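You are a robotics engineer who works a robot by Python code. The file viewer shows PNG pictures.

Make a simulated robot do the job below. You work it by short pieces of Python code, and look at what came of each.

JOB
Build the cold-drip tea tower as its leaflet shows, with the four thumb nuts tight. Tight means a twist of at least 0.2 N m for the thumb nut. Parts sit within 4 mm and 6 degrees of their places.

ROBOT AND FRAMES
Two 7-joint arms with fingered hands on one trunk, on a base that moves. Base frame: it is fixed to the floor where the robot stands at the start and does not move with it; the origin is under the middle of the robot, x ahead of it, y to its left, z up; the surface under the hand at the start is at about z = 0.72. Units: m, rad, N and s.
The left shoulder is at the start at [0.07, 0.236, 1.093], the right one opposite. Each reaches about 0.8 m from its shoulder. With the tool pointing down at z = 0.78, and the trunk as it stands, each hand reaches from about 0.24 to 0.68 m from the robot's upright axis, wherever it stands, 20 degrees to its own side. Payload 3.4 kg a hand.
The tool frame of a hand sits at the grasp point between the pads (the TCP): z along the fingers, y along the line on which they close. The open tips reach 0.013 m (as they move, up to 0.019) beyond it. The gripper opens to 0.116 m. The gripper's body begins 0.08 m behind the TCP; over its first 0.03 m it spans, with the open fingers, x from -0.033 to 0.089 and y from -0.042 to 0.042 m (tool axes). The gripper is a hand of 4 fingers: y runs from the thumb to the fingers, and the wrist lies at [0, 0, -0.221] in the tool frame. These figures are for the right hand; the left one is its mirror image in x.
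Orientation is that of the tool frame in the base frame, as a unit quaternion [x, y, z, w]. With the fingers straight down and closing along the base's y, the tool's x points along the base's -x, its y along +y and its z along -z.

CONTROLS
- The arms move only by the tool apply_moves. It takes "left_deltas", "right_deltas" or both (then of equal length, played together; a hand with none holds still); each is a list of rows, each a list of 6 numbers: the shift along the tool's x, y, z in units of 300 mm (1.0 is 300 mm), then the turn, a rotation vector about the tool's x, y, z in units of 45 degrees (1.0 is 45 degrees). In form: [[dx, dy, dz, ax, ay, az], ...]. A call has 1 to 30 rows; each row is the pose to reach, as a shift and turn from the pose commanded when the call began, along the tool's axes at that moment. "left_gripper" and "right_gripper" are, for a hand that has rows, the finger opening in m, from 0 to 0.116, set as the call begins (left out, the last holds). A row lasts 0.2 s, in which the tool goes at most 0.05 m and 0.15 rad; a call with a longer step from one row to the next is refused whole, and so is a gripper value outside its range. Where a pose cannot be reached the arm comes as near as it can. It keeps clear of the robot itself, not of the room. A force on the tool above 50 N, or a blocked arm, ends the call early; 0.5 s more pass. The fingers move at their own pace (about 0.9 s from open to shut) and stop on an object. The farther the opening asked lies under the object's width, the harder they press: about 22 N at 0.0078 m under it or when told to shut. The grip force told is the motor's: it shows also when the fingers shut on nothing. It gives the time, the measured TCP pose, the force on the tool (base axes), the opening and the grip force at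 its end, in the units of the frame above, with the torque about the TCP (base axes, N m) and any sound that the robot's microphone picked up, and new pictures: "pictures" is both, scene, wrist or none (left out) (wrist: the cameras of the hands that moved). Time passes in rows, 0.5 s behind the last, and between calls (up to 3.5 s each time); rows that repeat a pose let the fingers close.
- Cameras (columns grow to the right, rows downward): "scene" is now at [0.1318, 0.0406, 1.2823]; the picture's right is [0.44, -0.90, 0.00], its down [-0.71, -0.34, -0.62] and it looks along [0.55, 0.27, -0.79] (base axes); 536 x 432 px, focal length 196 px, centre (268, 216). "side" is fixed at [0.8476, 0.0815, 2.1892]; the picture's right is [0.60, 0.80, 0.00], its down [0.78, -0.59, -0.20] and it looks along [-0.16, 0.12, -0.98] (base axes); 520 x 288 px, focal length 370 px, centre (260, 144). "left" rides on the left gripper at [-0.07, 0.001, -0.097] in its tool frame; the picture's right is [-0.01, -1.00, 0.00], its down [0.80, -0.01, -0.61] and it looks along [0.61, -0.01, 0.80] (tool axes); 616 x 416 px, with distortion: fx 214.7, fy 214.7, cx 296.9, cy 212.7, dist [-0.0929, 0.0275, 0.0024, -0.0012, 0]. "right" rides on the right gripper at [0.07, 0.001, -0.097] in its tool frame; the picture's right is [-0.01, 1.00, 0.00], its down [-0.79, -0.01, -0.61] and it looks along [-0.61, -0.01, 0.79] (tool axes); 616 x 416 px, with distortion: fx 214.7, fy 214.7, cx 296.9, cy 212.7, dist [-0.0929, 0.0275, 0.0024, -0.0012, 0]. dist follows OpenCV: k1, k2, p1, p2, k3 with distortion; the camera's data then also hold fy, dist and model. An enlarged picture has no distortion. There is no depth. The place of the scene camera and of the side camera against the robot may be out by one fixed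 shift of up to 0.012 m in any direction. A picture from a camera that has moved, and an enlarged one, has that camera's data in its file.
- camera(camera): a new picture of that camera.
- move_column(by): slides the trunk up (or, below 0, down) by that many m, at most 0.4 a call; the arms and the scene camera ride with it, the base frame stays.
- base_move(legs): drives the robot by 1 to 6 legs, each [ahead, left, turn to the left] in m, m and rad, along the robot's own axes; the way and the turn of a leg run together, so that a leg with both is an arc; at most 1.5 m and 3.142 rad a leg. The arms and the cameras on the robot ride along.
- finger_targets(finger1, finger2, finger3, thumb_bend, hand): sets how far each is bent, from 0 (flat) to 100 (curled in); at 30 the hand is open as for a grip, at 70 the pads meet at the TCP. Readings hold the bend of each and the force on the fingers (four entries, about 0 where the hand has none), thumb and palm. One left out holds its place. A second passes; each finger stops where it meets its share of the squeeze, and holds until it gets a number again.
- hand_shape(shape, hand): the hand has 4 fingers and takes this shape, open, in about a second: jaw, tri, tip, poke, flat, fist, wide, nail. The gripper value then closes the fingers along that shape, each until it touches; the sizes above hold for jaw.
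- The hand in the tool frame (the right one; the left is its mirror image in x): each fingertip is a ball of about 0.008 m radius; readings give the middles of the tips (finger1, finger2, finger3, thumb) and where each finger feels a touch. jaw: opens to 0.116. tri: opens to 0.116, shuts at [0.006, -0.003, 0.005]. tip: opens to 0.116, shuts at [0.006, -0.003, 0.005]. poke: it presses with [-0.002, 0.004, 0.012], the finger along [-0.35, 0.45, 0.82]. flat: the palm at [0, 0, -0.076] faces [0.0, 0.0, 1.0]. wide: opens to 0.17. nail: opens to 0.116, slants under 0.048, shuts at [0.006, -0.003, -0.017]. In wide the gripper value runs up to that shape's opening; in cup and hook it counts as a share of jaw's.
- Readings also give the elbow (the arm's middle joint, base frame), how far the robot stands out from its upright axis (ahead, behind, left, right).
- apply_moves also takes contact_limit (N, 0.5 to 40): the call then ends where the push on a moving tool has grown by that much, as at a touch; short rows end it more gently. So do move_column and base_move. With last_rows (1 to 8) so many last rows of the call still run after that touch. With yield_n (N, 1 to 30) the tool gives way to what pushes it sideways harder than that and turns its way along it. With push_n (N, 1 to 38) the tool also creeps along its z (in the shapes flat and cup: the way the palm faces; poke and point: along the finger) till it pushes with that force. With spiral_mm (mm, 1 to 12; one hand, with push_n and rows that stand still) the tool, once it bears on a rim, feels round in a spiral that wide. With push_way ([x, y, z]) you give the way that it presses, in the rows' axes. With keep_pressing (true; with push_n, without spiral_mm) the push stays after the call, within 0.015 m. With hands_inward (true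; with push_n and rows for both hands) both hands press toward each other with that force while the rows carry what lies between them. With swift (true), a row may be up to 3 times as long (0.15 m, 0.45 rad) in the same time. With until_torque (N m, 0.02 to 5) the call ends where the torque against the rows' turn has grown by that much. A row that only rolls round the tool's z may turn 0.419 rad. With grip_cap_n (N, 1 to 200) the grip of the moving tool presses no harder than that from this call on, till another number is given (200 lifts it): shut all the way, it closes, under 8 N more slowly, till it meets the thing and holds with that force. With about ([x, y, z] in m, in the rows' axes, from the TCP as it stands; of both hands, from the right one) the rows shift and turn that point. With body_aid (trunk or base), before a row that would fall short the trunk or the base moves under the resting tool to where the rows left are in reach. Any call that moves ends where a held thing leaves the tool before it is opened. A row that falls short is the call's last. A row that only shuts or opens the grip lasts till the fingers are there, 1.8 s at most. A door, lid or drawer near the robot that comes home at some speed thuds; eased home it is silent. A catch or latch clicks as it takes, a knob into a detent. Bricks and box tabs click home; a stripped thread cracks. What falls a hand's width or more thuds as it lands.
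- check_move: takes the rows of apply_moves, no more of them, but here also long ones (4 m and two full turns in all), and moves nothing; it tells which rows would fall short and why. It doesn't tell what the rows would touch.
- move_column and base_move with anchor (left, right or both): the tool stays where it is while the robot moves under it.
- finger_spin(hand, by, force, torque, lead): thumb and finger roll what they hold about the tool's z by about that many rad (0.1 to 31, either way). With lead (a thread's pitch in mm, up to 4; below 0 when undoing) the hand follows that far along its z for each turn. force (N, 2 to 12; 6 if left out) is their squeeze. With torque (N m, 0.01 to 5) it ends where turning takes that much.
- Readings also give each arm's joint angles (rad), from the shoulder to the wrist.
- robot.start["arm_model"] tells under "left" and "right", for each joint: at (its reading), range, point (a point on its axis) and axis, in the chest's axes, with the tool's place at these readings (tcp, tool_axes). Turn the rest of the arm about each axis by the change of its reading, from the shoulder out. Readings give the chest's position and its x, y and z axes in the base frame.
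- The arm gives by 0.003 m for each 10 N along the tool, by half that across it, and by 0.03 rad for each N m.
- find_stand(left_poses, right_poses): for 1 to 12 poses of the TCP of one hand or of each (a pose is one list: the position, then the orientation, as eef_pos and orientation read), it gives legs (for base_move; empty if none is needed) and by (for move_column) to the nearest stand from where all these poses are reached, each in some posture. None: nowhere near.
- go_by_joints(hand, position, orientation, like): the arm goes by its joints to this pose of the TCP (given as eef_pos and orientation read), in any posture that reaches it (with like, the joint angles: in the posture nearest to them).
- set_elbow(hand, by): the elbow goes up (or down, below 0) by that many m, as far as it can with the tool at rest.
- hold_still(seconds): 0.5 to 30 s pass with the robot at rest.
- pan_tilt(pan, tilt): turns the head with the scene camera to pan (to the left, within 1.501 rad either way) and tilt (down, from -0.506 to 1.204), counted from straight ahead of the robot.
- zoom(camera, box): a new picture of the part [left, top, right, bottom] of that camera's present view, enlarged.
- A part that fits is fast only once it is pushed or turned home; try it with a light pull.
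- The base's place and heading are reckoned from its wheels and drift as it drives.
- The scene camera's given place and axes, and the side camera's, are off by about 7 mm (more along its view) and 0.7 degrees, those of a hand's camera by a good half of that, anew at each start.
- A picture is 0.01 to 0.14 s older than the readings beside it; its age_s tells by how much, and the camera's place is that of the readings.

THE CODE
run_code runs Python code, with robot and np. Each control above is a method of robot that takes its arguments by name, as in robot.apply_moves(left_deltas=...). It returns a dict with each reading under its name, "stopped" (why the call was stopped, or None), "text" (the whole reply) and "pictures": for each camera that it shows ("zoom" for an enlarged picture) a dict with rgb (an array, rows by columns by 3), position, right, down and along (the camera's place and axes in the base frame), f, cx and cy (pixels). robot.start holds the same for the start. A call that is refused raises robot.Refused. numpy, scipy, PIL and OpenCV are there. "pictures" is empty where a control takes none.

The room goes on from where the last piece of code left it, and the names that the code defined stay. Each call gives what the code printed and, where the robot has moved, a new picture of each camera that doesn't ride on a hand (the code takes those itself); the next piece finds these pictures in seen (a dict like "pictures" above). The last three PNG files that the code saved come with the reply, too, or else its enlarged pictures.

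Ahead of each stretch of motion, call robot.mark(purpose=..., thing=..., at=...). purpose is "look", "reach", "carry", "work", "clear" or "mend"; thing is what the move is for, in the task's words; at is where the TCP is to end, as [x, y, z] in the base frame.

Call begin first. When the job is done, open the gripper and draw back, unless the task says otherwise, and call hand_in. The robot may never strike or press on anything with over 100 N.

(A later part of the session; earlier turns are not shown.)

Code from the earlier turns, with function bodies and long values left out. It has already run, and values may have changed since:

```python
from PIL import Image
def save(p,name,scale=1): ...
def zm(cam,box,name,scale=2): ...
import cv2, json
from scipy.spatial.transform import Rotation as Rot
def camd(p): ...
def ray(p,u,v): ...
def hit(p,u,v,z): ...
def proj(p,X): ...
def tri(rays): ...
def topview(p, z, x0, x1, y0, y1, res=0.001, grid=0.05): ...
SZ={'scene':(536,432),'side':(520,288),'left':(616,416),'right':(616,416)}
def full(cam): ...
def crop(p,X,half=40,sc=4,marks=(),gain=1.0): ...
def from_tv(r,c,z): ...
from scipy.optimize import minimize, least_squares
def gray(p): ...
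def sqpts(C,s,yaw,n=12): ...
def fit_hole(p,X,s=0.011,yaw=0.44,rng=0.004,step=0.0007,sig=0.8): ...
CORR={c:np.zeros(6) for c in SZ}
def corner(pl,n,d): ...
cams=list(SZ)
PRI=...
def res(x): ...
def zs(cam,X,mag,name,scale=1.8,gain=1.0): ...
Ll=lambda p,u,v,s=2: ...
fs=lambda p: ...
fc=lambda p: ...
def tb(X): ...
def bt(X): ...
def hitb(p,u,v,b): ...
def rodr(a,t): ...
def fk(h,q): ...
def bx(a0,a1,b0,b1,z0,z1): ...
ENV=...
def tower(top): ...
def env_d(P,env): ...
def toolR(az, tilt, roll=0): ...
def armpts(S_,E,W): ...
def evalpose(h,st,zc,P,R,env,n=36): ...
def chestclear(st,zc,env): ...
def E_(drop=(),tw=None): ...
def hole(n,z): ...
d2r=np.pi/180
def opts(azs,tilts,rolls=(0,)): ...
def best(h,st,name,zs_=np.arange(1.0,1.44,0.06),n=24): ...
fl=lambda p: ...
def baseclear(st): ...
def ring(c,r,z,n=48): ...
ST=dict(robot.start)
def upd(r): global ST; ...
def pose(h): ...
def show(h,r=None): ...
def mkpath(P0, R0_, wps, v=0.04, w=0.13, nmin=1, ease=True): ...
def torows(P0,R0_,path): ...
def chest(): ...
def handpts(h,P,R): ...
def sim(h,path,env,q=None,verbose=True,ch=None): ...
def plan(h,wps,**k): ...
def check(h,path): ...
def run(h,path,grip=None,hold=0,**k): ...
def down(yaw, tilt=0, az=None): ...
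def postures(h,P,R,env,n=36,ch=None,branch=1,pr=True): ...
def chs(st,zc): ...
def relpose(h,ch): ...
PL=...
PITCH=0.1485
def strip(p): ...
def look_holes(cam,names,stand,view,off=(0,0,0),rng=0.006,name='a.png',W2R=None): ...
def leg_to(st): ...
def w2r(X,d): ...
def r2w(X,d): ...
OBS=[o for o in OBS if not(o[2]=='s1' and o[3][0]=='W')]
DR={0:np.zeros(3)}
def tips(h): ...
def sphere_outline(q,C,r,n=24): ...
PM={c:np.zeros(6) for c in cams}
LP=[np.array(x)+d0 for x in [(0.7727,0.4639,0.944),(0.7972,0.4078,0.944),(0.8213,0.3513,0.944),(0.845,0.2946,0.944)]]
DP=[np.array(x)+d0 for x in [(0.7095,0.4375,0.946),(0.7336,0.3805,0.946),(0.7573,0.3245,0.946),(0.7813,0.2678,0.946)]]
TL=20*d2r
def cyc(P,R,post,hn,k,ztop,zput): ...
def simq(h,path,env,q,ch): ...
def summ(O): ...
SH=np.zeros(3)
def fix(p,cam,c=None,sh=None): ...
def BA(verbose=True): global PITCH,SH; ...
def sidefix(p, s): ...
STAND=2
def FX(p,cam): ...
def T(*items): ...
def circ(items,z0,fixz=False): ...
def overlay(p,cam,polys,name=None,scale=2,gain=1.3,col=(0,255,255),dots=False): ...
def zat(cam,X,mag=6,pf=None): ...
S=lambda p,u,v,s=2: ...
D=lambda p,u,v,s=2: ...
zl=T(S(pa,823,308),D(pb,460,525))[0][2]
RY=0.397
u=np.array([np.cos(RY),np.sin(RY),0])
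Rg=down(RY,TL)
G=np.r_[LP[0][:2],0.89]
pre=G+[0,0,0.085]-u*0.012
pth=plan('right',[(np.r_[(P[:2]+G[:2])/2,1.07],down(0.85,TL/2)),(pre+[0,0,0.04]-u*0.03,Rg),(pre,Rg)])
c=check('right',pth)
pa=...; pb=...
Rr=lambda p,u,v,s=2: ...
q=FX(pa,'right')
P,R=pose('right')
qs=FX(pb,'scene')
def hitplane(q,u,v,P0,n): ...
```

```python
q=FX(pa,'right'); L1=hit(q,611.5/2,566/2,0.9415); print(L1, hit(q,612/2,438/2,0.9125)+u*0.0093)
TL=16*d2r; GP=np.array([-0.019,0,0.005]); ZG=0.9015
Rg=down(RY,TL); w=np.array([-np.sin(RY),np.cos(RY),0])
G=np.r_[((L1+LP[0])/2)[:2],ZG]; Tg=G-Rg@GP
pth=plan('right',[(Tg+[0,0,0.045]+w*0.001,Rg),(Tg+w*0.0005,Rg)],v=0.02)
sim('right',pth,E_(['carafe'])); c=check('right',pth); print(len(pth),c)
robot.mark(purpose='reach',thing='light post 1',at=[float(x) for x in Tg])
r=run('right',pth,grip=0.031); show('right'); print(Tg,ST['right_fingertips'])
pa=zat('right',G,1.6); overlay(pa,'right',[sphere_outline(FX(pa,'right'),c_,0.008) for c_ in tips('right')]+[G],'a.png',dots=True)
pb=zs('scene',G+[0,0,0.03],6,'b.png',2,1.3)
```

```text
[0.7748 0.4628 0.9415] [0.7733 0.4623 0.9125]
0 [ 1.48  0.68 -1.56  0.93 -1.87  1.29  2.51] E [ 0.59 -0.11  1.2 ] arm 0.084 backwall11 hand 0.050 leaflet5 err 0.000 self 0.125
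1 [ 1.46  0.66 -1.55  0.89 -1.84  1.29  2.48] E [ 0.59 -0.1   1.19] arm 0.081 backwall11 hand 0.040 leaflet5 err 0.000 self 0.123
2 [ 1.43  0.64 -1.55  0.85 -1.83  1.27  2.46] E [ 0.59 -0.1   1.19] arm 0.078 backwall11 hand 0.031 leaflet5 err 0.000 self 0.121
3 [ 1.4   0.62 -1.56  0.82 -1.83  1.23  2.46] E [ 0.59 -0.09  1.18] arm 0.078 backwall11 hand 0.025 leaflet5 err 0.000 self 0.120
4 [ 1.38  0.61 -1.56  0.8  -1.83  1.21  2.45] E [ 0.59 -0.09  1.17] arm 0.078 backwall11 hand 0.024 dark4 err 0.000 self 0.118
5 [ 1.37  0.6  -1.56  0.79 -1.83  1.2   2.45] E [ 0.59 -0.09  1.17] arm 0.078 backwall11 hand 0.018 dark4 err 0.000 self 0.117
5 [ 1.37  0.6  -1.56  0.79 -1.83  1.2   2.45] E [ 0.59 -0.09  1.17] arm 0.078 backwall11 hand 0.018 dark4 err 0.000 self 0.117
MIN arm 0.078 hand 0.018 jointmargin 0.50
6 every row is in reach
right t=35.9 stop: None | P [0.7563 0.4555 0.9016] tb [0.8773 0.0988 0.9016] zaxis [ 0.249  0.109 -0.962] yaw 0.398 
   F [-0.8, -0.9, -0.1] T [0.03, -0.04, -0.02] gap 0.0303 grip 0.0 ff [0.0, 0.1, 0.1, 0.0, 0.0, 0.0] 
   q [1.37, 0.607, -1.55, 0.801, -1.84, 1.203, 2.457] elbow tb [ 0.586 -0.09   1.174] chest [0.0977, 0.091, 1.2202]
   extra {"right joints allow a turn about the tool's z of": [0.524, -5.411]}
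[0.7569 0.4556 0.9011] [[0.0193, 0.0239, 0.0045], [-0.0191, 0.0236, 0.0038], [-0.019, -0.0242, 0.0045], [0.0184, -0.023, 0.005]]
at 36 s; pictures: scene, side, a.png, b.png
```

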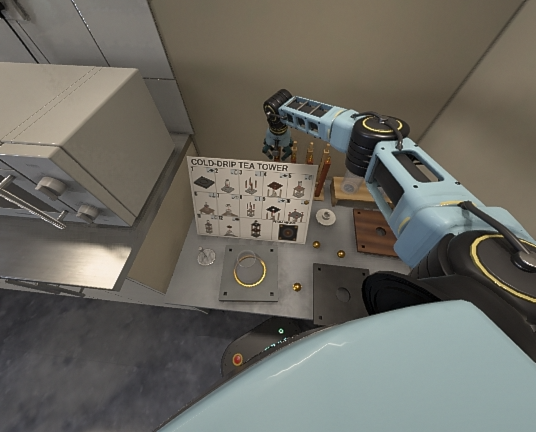

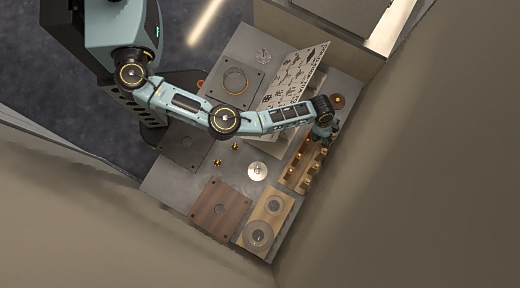

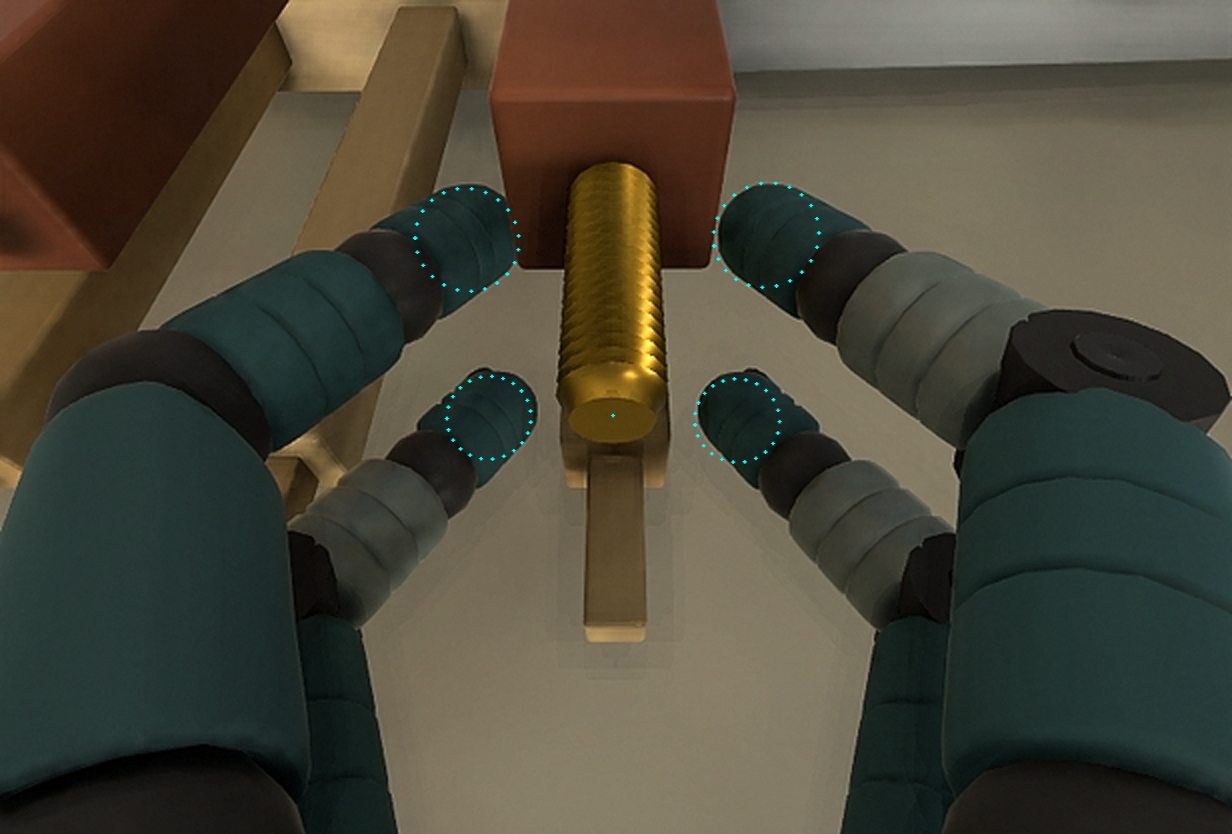

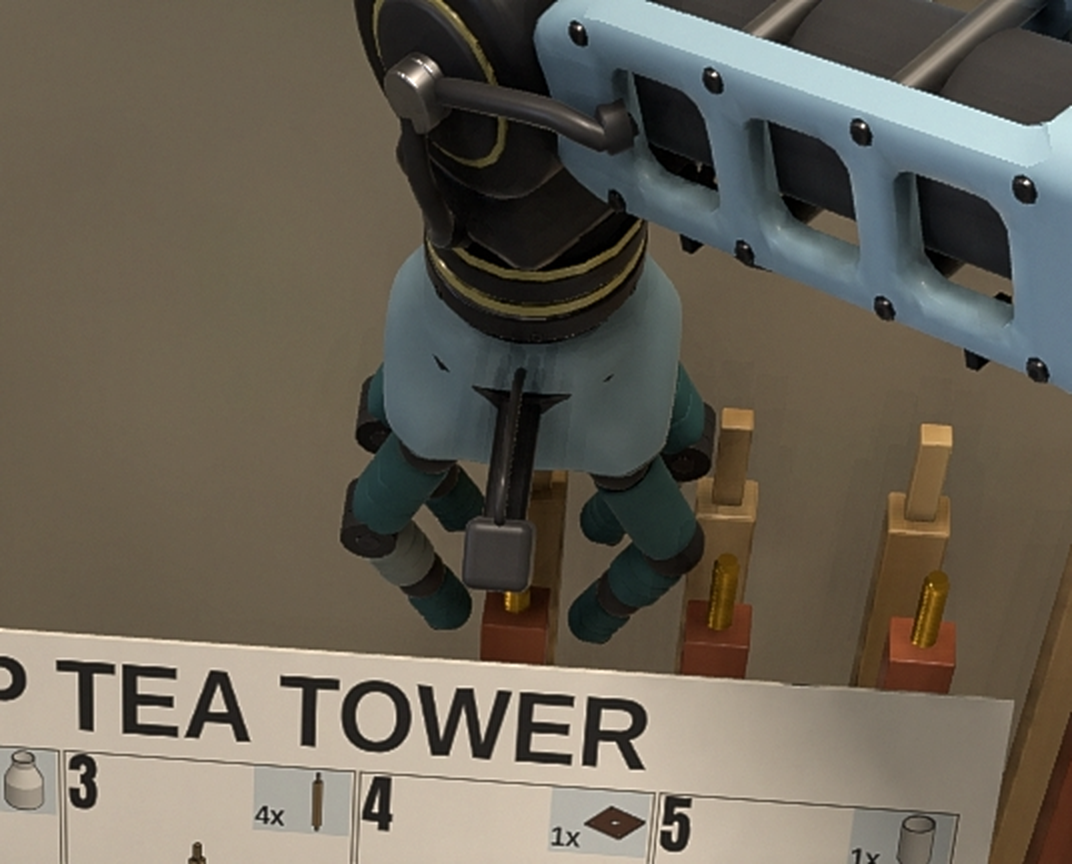

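```python
q=FX(pa,'right'); P,R=pose('right')
A=hit(q,585/2,626/2,0.9405);B=hit(q,647/2,626/2,0.9405); print(A,B,np.linalg.norm(A-B)); C=(A+B)/2+u*0.0047; print(C,R.T@(np.r_[C[:2],ZG]-P))
r=run('right',[(P,R)]*2,grip=0.0,grip_cap_n=200); show('right'); print(ST['right_fingertips'],ST['right_bend'])
pa=zat('right',G,1.6); save(pa,'a.png',2)
```

```text
[0.7777 0.4595 0.9405] [0.7739 0.4686 0.9405] 0.009927044180571342
[0.7802 0.4659 0.9405] [-0.025   0.0003  0.0072]
right t=37.8 stop: None | P [0.7565 0.4555 0.9016] tb [0.8775 0.0987 0.9016] zaxis [ 0.249  0.109 -0.962] yaw 0.396 
   F [-0.1, 0.6, -0.7] T [-0.01, 0.01, 0.01] gap 0.0031 grip 22.5 ff [0.1, 19.5, 19.4, 0.1, 0.0, 0.1] 
   q [1.37, 0.607, -1.55, 0.801, -1.84, 1.203, 2.457] elbow tb [ 0.584 -0.092  1.173] chest [0.0979, 0.0911, 1.2202]
   extra {'left_mean force': [-0.09, -0.06, -0.1], 'right_mean force': [0.16, 0.27, -0.05], 'right_touch': [None, [-0.0195, 0.0099, 0.0041], [-0.0192, -0.0097, 0.0041], None], "right joints allow a turn about the tool's z of": [0.524, -5.411]}
[[0.0197, 0.0061, 0.0036], [-0.0187, 0.0144, 0.0038], [-0.0188, -0.0156, 0.004], [0.0177, -0.0034, 0.003]] [71.0, 65.0, 66.0, 71.0]
at 38 s; pictures: scene, side, a.png
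```

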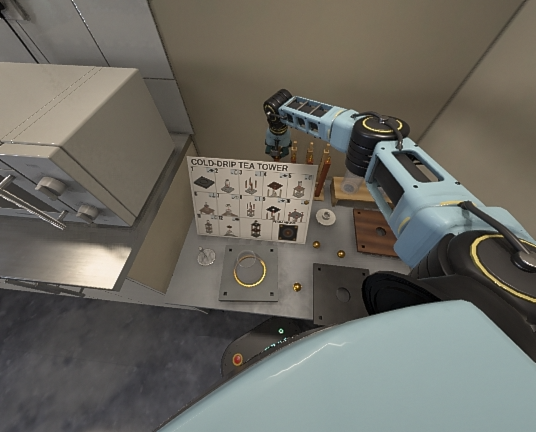

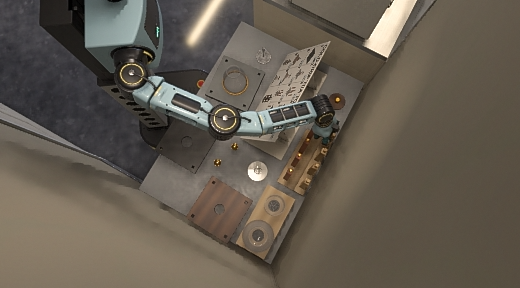

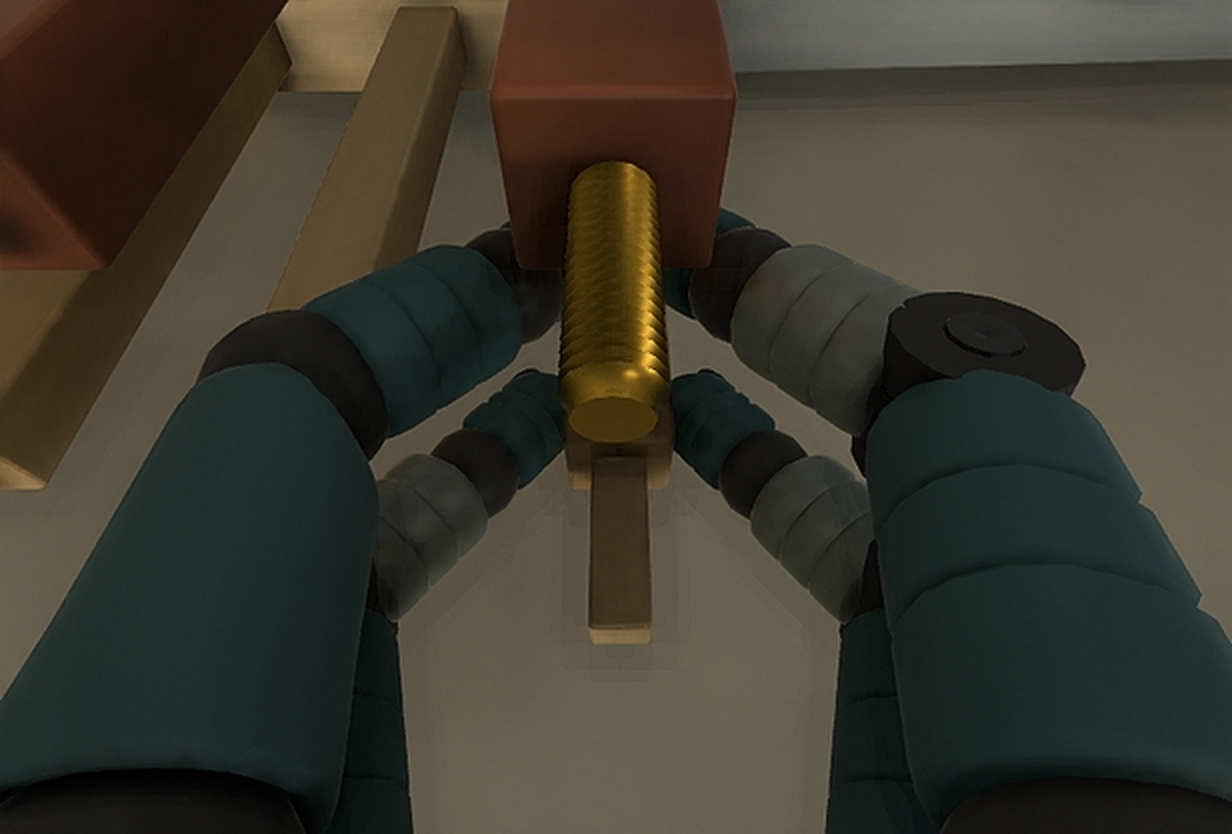

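```python
ENV['leaflet']=([0.657,0.178,0.855],[0.003,0.21,0.149],Ry(np.arctan2(0.15,0.256)))
def BH(n,z=None):
    X=w2r(corner(PL['B'],n,0.15),DR[STAND]); 
    if z is not None: X[2]=z
    return X
BY=PL['B'][3]+DR[STAND][2]
def gpath(h,gp,wps,**k):
    # waypoints of a point gp that rides with the tool
    return plan(h,[(np.asarray(g)-R@gp,R) for g,R in wps],**k)
def heldclear(path,pts,env):
    d=np.array([env_d(tb(p+pts@R.T),env).min(0) for p,R in path]); return {k:round(float(x),3) for k,x in zip(env,d.min(0)) if x<0.08}
def carry_post(H,k,zhov,ztop=1.19,yaw0=None):
    P,R=pose('right'); G=P+R@GP; Y=BY+k*np.pi/2; f=lambda t:down(RY+(Y-RY)*t,TL)
    over=G-u*0.17; over[2]=ztop
    mid=np.r_[over[:2]*0.35+H[:2]*0.65,ztop-0.03]
    a=[(P+[0,0,z],R) for z in (0.008,0.02,0.036)]
    P1=a[-1][0]
    wps=[(G+[0,0,0.17]-u*0.005,f(0)),(np.r_[(G-u*0.05)[:2],ztop-0.02],f(0.08)),(over,f(0.3)),(mid,f(0.7)),(np.r_[H[:2],zhov+0.07],f(1)),(np.r_[H[:2],zhov],f(1))]
    return a+mkpath(P1,R,[(g-R_@GP,R_) for g,R_ in wps])
H=BH('fl'); pth=carry_post(H,1,ZG+0.041)
P,R=pose('right'); postpts=np.array([GP+R.T@np.array([0,0,-z]) for z in np.linspace(0,0.18,8)])
sim('right',pth,E_(['carafe'])); print(heldclear(pth,postpts,E_(['light','carafe']))); c=check('right',pth); print(len(pth),c)
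if 'every row' in c:
    robot.mark(purpose='carry',thing='light post 1',at=[float(x) for x in pth[-1][0]-[0,0,0.041]])
    r=run('right',pth); show('right'); print(pth[-1][0],ST['right_fingertips'])
    pa=zs('right',H+[0,0,0.02],4,'a.png',2,1.4); pb=zs('scene',H+[0,0,0.02],6,'b.png',2,1.4); pc=zs('left',H+[0,0,0.02],6,'c.png',2,1.4)
```

```text
0 [ 1.38  0.62 -1.55  0.81 -1.84  1.22  2.45] E [ 0.59 -0.09  1.18] arm 0.078 backwall11 hand 0.024 leaflet5 err 0.000 self 0.119
5 [ 1.6   0.68 -1.51  0.92 -1.81  1.47  2.45] E [ 0.59 -0.11  1.23] arm 0.081 backwall11 hand 0.067 backwall3 err 0.000 self 0.125
10 [ 1.84  0.86 -1.41  1.36 -1.69  1.77  2.38] E [ 0.58 -0.16  1.28] arm 0.169 backwall11 hand 0.153 backwall4 err 0.000 self 0.140
15 [ 1.84  0.98 -1.29  2.02 -1.43  1.77  2.44] E [ 0.57 -0.19  1.27] arm 0.173 rightwall5 hand 0.290 leaflet4 err 0.000 self 0.150
20 [ 1.76  0.7  -1.31  2.31 -1.42  1.57  2.48] E [ 0.59 -0.12  1.27] arm 0.251 rightwall5 hand 0.290 microwave3 err 0.000 self 0.103
25 [ 1.48  0.55 -1.7   2.36 -1.95  1.3   2.37] E [ 0.59 -0.07  1.19] arm 0.199 leaflet5 hand 0.258 counter4 err 0.000 self 0.079
26 [ 1.46  0.55 -1.73  2.35 -1.99  1.28  2.37] E [ 0.59 -0.07  1.19] arm 0.194 leaflet5 hand 0.252 counter4 err 0.000 self 0.079
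MIN arm 0.078 hand 0.024 jointmargin 0.13
{'backwall': 0.053, 'table': 0.005, 'leaflet': 0.025, 'dark': 0.039}
27 every row is in reach
right t=44.4 stop: None | P [0.2541 0.3476 0.9386] tb [0.3759 0.21   0.9386] zaxis [-0.133  0.239 -0.962] yaw 2.081 
   F [0.3, -0.6, -0.6] T [-0.03, -0.01, 0.0] gap 0.0031 grip 22.4 ff [0.0, 20.0, 20.1, 0.1, 0.0, 0.1] 
   q [1.513, 0.534, -1.765, 2.344, -1.97, 1.253, 2.391] elbow tb [ 0.586 -0.07   1.196] chest [0.0975, 0.0908, 1.2162]
   extra {'right_touch': [None, [-0.0189, 0.0106, 0.0041], [-0.0181, -0.0098, 0.0041], None], "right joints allow a turn about the tool's z of": [0.698, -6.283]}
[0.2538 0.3469 0.9421] [[0.0197, 0.0061, 0.0036], [-0.0187, 0.0144, 0.0038], [-0.0188, -0.0156, 0.004], [0.0177, -0.0034, 0.003]]
at 44 s; pictures: scene, side, a.png, b.png, c.png
```

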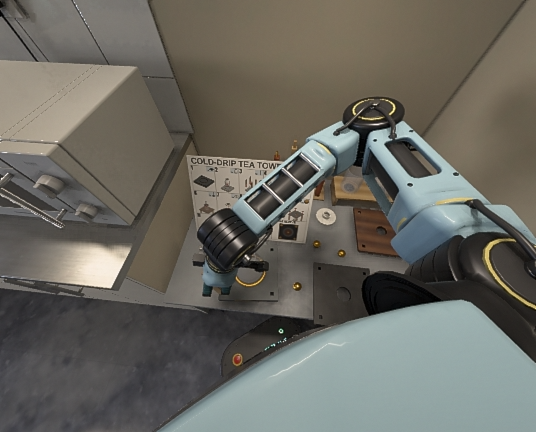

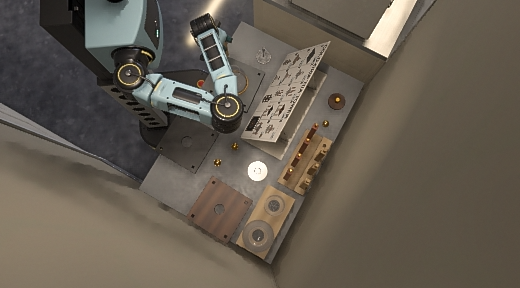

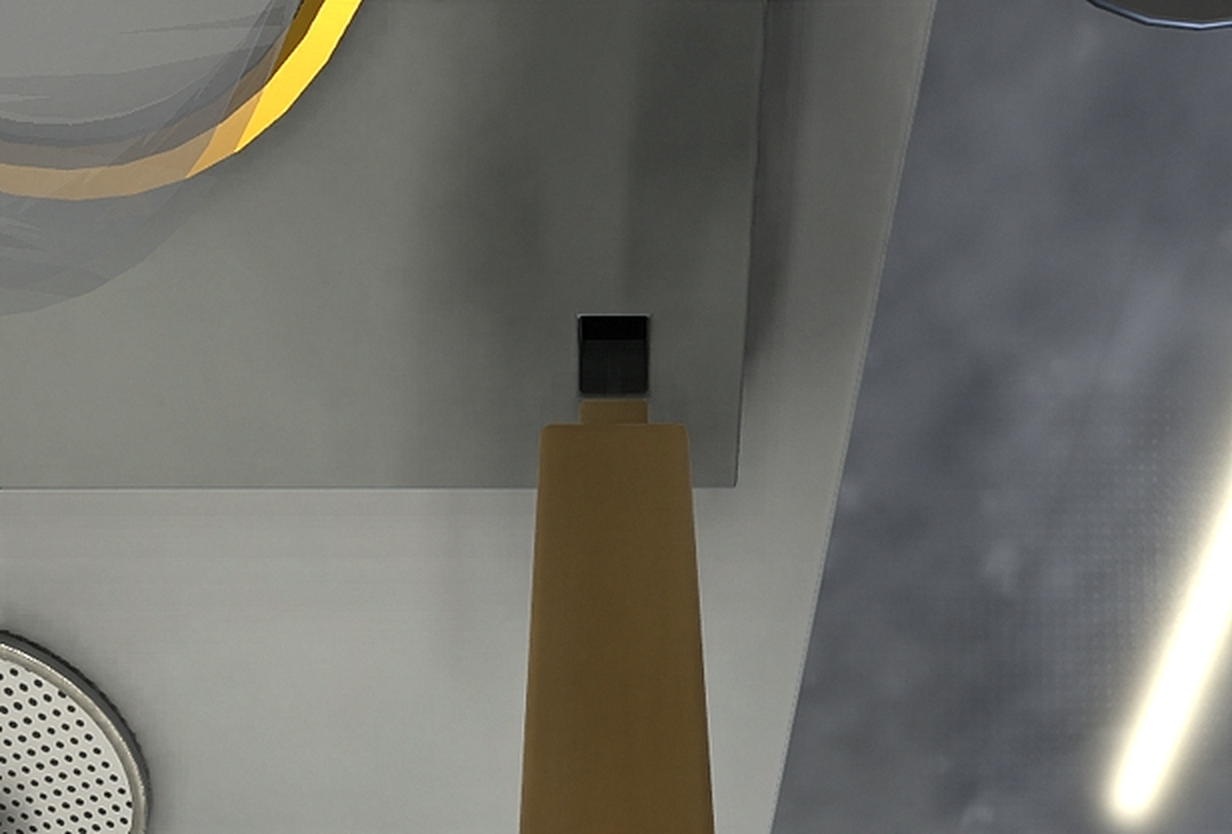

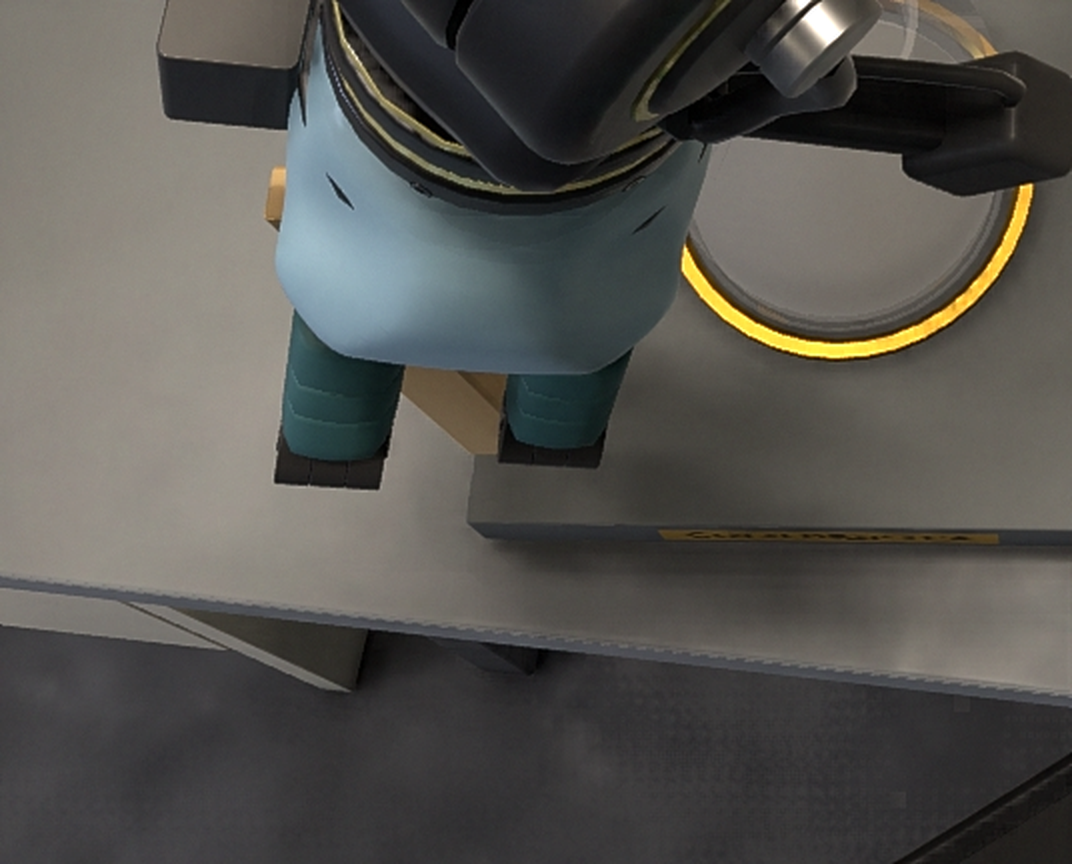

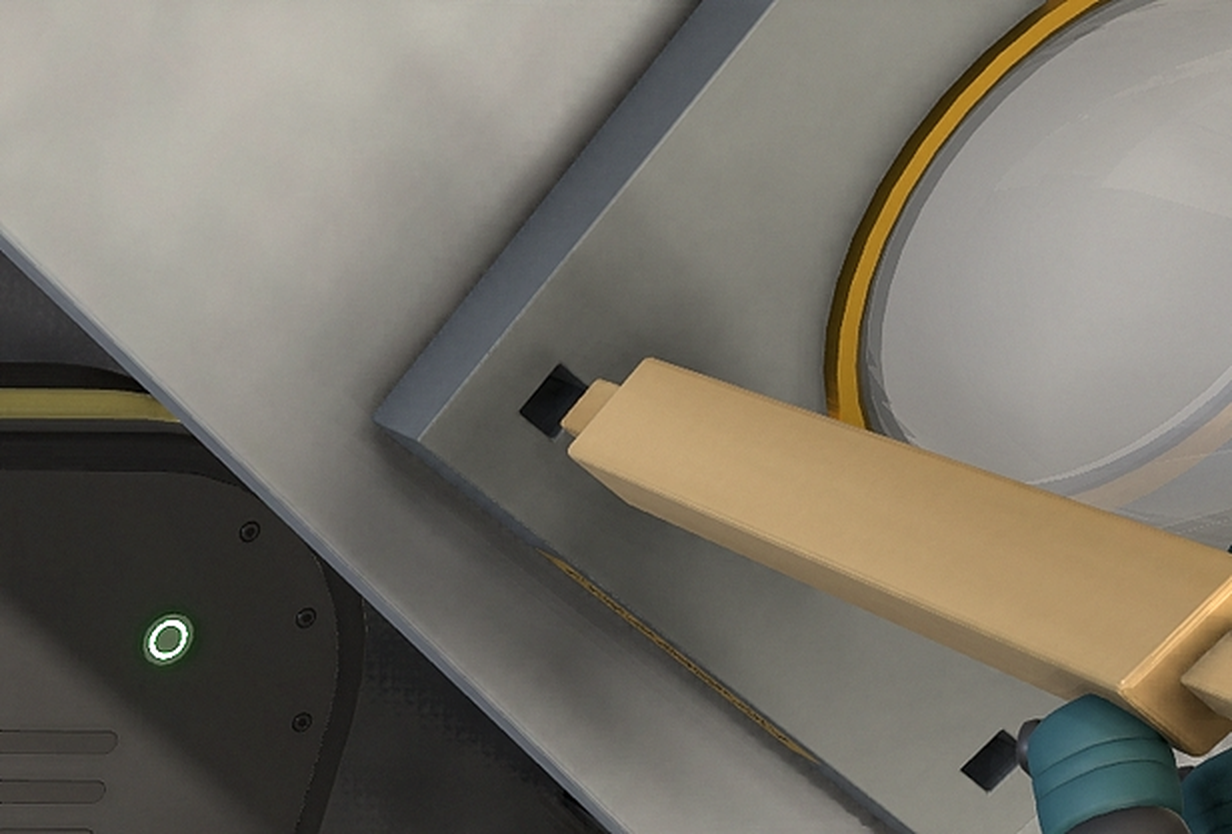

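```python
def local(p,cam,X,uv,s=2):
    # turn the camera slightly so that X lands on pixel uv
    q=FX(p,cam); o,d=ray(q,uv[0]/s,uv[1]/s); t=(X-o)/np.linalg.norm(X-o); v=np.cross(d,t)
    Rr_=Rot.from_rotvec(v).as_matrix(); q=dict(q)
    for k in('right','down','along'): q[k]=Rr_@q[k]
    return q
def localhole(p,cam,X,s=0.0108,rng=0.003):
    q=FX(p,cam); C,ss,yw,sc=fit_hole(q,X,s,BY,rng,0.001); print('  hole',cam,(C-X).round(4),round(ss,4),round(yw-BY,3),round(sc,2))
    return local(p,cam,X,proj(q,C),1)
def ov(q,p,polys,name,scale=2,gain=1.4,box=None):
    im=cv2.resize(np.clip(np.asarray(p['rgb'])*gain,0,255).astype(np.uint8),None,fx=scale,fy=scale,interpolation=cv2.INTER_CUBIC)
    for P in polys:
        uv=proj(q,np.atleast_2d(P))*scale-0.5
        if len(uv)==1: cv2.circle(im,tuple((uv[0]*8).astype(int)),12,(0,255,255),-1,cv2.LINE_AA,3)
        else: cv2.polylines(im,[(uv*8).astype(np.int32)],False,(0,255,255),1,cv2.LINE_AA,3)
    if box is not None:
        u_,v_=(proj(q,box[0])*scale).astype(int); h=box[1]; im=cv2.copyMakeBorder(im,h,h,h,h,cv2.BORDER_CONSTANT)[v_:v_+2*h,u_:u_+2*h]
    if name: Image.fromarray(im).save(name)
    return im
def sq(hw,z): return np.array([[hw,hw,z],[-hw,hw,z],[-hw,-hw,z],[hw,-hw,z],[hw,hw,z]])
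qa=localhole(pa,'right',H); qc=local(pc,'left',H,(557.5,400.5))
hb,ht=0.0093,0.0047
def postR(x): return Rot.from_rotvec([x[3],x[4],0]).as_matrix()@Rz(BY+x[5])
def f(x):
    Rp=postR(x); W=lambda p:H+x[:3]+Rp@np.array(p); Lt=x[6]
    r=list(proj(qa,W([0,-ht,-Lt]))*2-[614.5,400])+list(proj(qa,W([0,-hb,0]))*2-[615,424])
    r+=list(proj(qc,W([0,hb,0]))*2-[608.5,404.5])+list(proj(qc,W([0,ht,-Lt]))*2-[579.5,402.5])+list((proj(qc,W([-hb,hb,0.165]))*2-[1121,688])/2)
    P,R=pose('right'); r+=list((W([0,0,0.154])-(P+R@(GP+[-0.001,0,-0.001])))/[0.001,0.001,0.001]); r.append(x[5]/0.01)
    return np.array(r)
r=least_squares(f,[0,0,0.037,0,0,0,0.02],x_scale=0.01); x=r.x; print(x,r.fun.round(1))
tip=x[:3]+postR(x)@[0,0,-x[6]]; print('tip rel hole',tip,'in plate axes',Rz(-BY)@tip,'axis',Rz(-BY)@postR(x)[:,2])
pol=[H+x[:3]+s_@postR(x).T for s_ in (sq(hb,0),sq(ht,-x[6]),sq(hb,0.165))]+[H+sq(0.0054,0)@Rz(BY).T]
Image.fromarray(np.hstack([ov(qa,pa,pol,None,3,box=(H+[0,0,0.015],250)),ov(qc,pc,pol,None,3,box=(H+[0,0,0.015],250))])).save('a.png')
```

```text
hole right [ 0.0013 -0.0021  0.    ] 0.0107 -0.001 0.98
[-0.0014  0.0018  0.0372 -0.0089 -0.0116 -0.0013  0.0174] [ 0.2 -0.7  0.3  0.4 -1.6  0.3  1.4 -1.   1.2  0.5 -3.1  1.9 -1.2 -0.1]
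tip rel hole [-0.0012  0.0016  0.0198] in plate axes [-0.0002  0.002   0.0198] axis [-0.0058  0.0134  0.9999]
at 44 s; pictures: a.png
```

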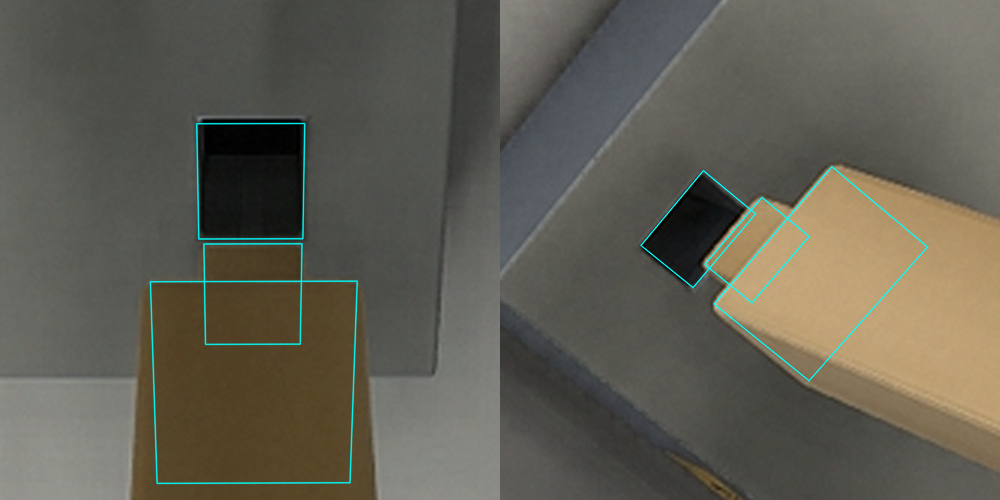

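```python
P,R=pose('right'); d=np.r_[-tip[:2],-0.0155]
r=run('right',[(P+d*[0.8,0.8,0.6],R),(P+d,R)]); show('right'); print(pose('right')[0]-P,d)
pa=zat('right',H+[0,0,0.01],6); pc=zat('left',H+[0,0,0.01],6)
def sidebyside(items,X,h=130,sc=4,gain=1.4,name='a.png'):
    ims=[];offs=[]
    for p,cam in items:
        u_,v_=np.round(proj(FX(p,cam),X)).astype(int); hh=int(h)//2
        im=cv2.copyMakeBorder(np.clip(np.asarray(p['rgb'])*gain,0,255).astype(np.uint8),hh,hh,hh,hh,cv2.BORDER_CONSTANT)[v_:v_+2*hh,u_:u_+2*hh]
        ims.append(cv2.resize(im,None,fx=sc,fy=sc,interpolation=cv2.INTER_CUBIC)); offs.append((u_-hh,v_-hh))
    Image.fromarray(np.hstack(ims)).save(name); W=ims[0].shape[1]
    return lambda x,y:np.array([(x%W+0.5)/sc+offs[int(x//W)][0],(y+0.5)/sc+offs[int(x//W)][1]])
px=sidebyside([(pa,'right'),(pc,'left')],H+[0,0,0.006],150,4)
```

```text
right t=45.2 stop: None | P [0.2549 0.3453 0.9251] tb [0.3756 0.2076 0.9251] zaxis [-0.13   0.24  -0.962] yaw 2.079 
   F [0.2, 0.1, -0.3] T [-0.02, -0.03, 0.01] gap 0.0031 grip 21.8 ff [0.0, 20.1, 20.0, 0.0, 0.0, 0.0] 
   q [1.484, 0.532, -1.798, 2.335, -2.025, 1.237, 2.398] elbow tb [ 0.586 -0.072  1.187] chest [0.0975, 0.0908, 1.2162]
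   extra {'right_touch': [None, [-0.0189, 0.0104, 0.0041], [-0.0188, -0.0106, 0.0042], None], "right joints allow a turn about the tool's z of": [0.698, -6.283]}
[ 0.0008 -0.0023 -0.0135] [ 0.0012 -0.0016 -0.0155]
at 45 s; pictures: scene, side, a.png
```

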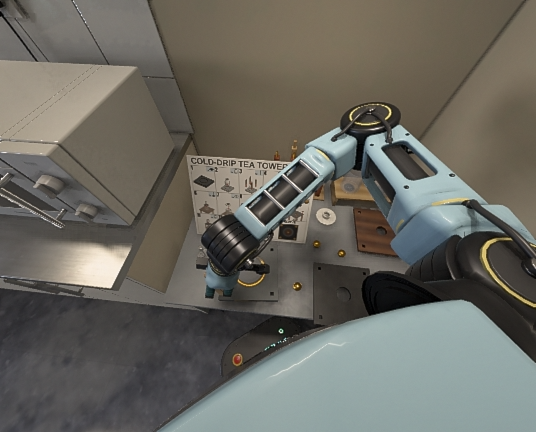

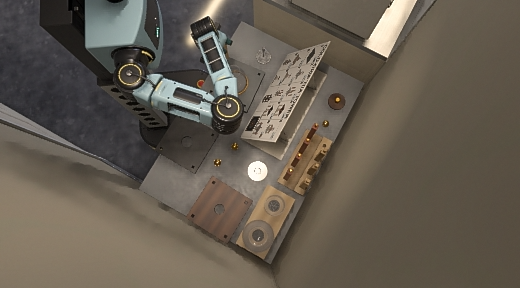

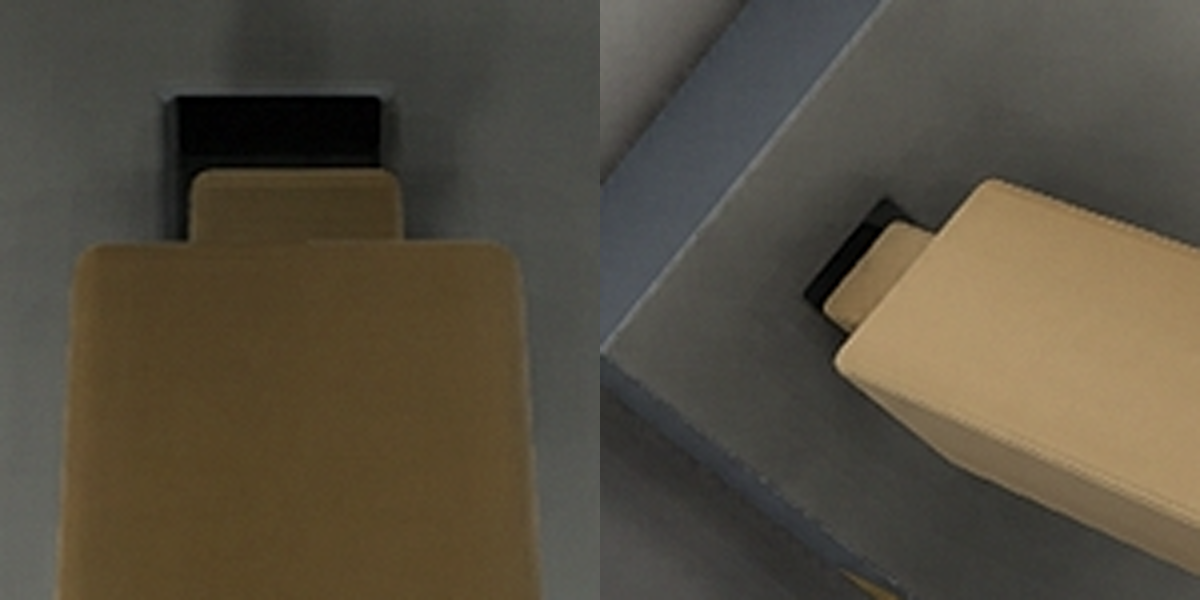

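```python
P,R=pose('right'); d=Rz(BY)@np.array([0.0008,-0.0003,0])
pth=[(P+d+[0,0,-z],R) for z in (0.002,0.005,0.008,0.012,0.016,0.020,0.024,0.028)]
r=run('right',pth,contact_limit=4.0); show('right'); print(pose('right')[0]-P,d)
pa=zat('right',H+[0,0,0.01],6); pc=zat('left',H+[0,0,0.01],6)
px=sidebyside([(pa,'right'),(pc,'left')],H+[0,0,0.006],150,4)
```

```text
right t=47.5 stop: stopped in row 8 (right hand): the force on the tool changed by as much as was asked; the commanded pose now lies on the row's line, as far along as the tool got | P [0.2562 0.3441 0.9003] tb [0.3763 0.206  0.9003] zaxis [-0.132  0.241 -0.962] yaw 2.079 
   F [0.5, 0.0, 2.4] T [0.02, 0.01, -0.03] gap 0.0033 grip 22.1 ff [0.0, 21.5, 21.6, 0.0, 0.1, 0.0] 
   q [1.435, 0.536, -1.84, 2.313, -2.098, 1.21, 2.393] elbow tb [ 0.584 -0.072  1.173] chest [0.0976, 0.091, 1.2161]
   extra {'right_touch': [None, [-0.0192, 0.0102, 0.0045], [-0.0188, -0.0107, 0.0039], None], "right joints allow a turn about the tool's z of": [1.396, -6.109], 'stopped in row 8 (right hand)': "the force on the tool changed by as much as was asked; the commanded pose now lies on the row's line, as far along as the tool got"}
[ 0.0013 -0.0012 -0.0248] [0.0008 0.0001 0.    ]
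at 47 s; pictures: scene, side, a.png
```

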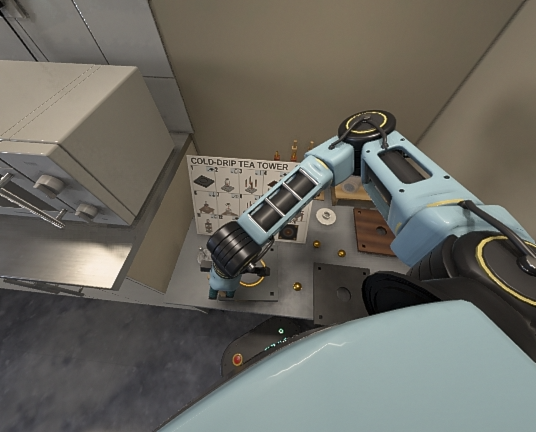

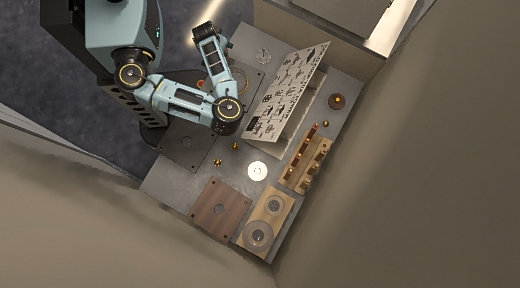

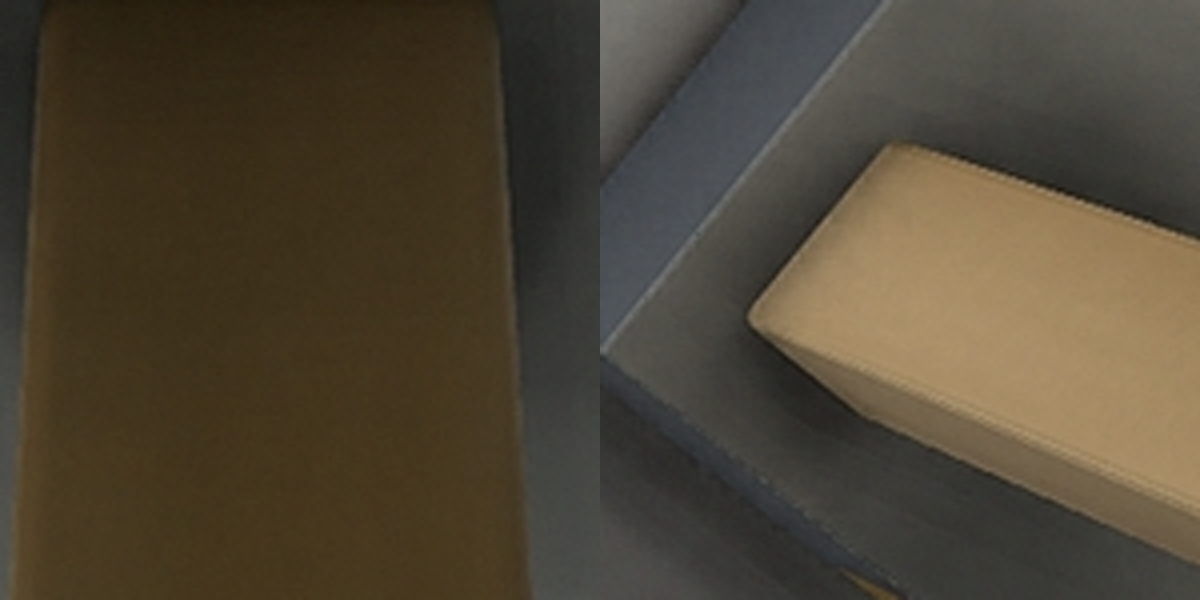

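```python
POSTS={}
def envnow(drop=()):
    e=E_(['carafe']+list(drop))
    e['carafe2']=bx(0.41,0.50,0.114,0.206,0.72,0.87)
    for n,zt in POSTS.items():
        c=tb(BH(n)); e['post_'+n]=bx(c[0]-.01,c[0]+.01,c[1]-.01,c[1]+.01,0.72,zt)
    return e
def yawof(R): return np.arctan2(-R[1,0],-R[0,0])
def to_post(G,y0,zup,zpre=0.06,name='light post',ztr=1.06):
    P,R=pose('right'); g=P+R@GP; Rg=down(RY,TL); f=lambda t:down(y0+(RY-y0)*t,TL)
    up=np.r_[g[:2],zup]; pre=G+[0,0,zpre]
    m1=np.r_[g[:2]*0.7+G[:2]*0.3,max(ztr,zup+0.02)]; m2=np.r_[g[:2]*0.3+G[:2]*0.7,ztr]
    wps=[(up,f(0)),(m1,f(0.4)),(m2,f(0.85)),(pre+[0,0,0.045]-u*0.01,f(1)),(pre,f(1))]
    pth=[(P,R)]*2+mkpath(P,R,[(g_-R_@GP,R_) for g_,R_ in wps])
    sim('right',pth,envnow()); c=check('right',pth); print(len(pth),c)
    if 'every row' in c:
        robot.mark(purpose='reach',thing=name,at=[float(x) for x in G-Rg@GP])
        r=run('right',pth,grip=0.031); show('right'); print('err',pose('right')[0]-pth[-1][0])
POSTS['fl']=0.942
G=np.r_[LP[1][:2]+[-0.0003,-0.0003],ZG]
to_post(G,BY+np.pi/2,0.975,name='light post 2')
pa=zat('right',G,1.6); overlay(pa,'right',[np.r_[G[:2],0.9415]+sq(0.0047,0)@Rz(RY).T,np.r_[G[:2],0.9125]+sq(0.0097,0)@Rz(RY).T],'a.png')
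```

```text
0 [ 1.43  0.54 -1.85  2.31 -2.11  1.21  2.39] E [ 0.58 -0.07  1.17] arm 0.131 post_fl11 hand 0.033 post_fl4 err 0.000 self 0.078
4 [ 1.59  0.57 -1.63  2.4  -1.81  1.34  2.46] E [ 0.59 -0.08  1.22] arm 0.218 post_fl11 hand 0.117 post_fl3 err 0.000 self 0.077
8 [ 1.71  0.92 -1.5   2.36 -1.61  1.48  2.56] E [ 0.58 -0.18  1.24] arm 0.193 rightwall5 hand 0.208 post_fl3 err 0.000 self 0.130
12 [ 1.71  1.09 -1.54  2.12 -1.68  1.54  2.65] E [ 0.57 -0.22  1.24] arm 0.151 rightwall5 hand 0.172 leaflet4 err 0.000 self 0.159
16 [ 1.69  1.05 -1.57  1.65 -1.75  1.53  2.62] E [ 0.57 -0.21  1.24] arm 0.159 rightwall5 hand 0.130 leaflet3 err 0.000 self 0.156
20 [ 1.54  0.89 -1.62  1.11 -1.77  1.32  2.46] E [ 0.59 -0.16  1.21] arm 0.081 backwall11 hand 0.059 leaflet5 err 0.000 self 0.143
21 [ 1.52  0.88 -1.63  1.09 -1.77  1.29  2.46] E [ 0.59 -0.16  1.2 ] arm 0.080 backwall11 hand 0.049 leaflet5 err 0.000 self 0.142
MIN arm 0.080 hand 0.033 jointmargin 0.10
22 every row is in reach
right t=53.9 stop: None | P [0.7795 0.3995 0.9631] tb [0.8751 0.0382 0.9631] zaxis [ 0.251  0.109 -0.962] yaw 0.398 
   F [-0.1, 0.8, 0.6] T [-0.01, 0.02, 0.01] gap 0.0311 grip 0.1 ff [0.1, 0.0, 0.0, 0.0, 0.0, 0.0] 
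   q [1.504, 0.88, -1.587, 1.105, -1.792, 1.309, 2.463] elbow tb [ 0.585 -0.165  1.199] chest [0.0989, 0.0898, 1.2159]
   extra {"right joints allow a turn about the tool's z of": [0.524, -5.411]}
err [-0.0015  0.0012  0.002 ]
at 54 s; pictures: scene, side, a.png
```

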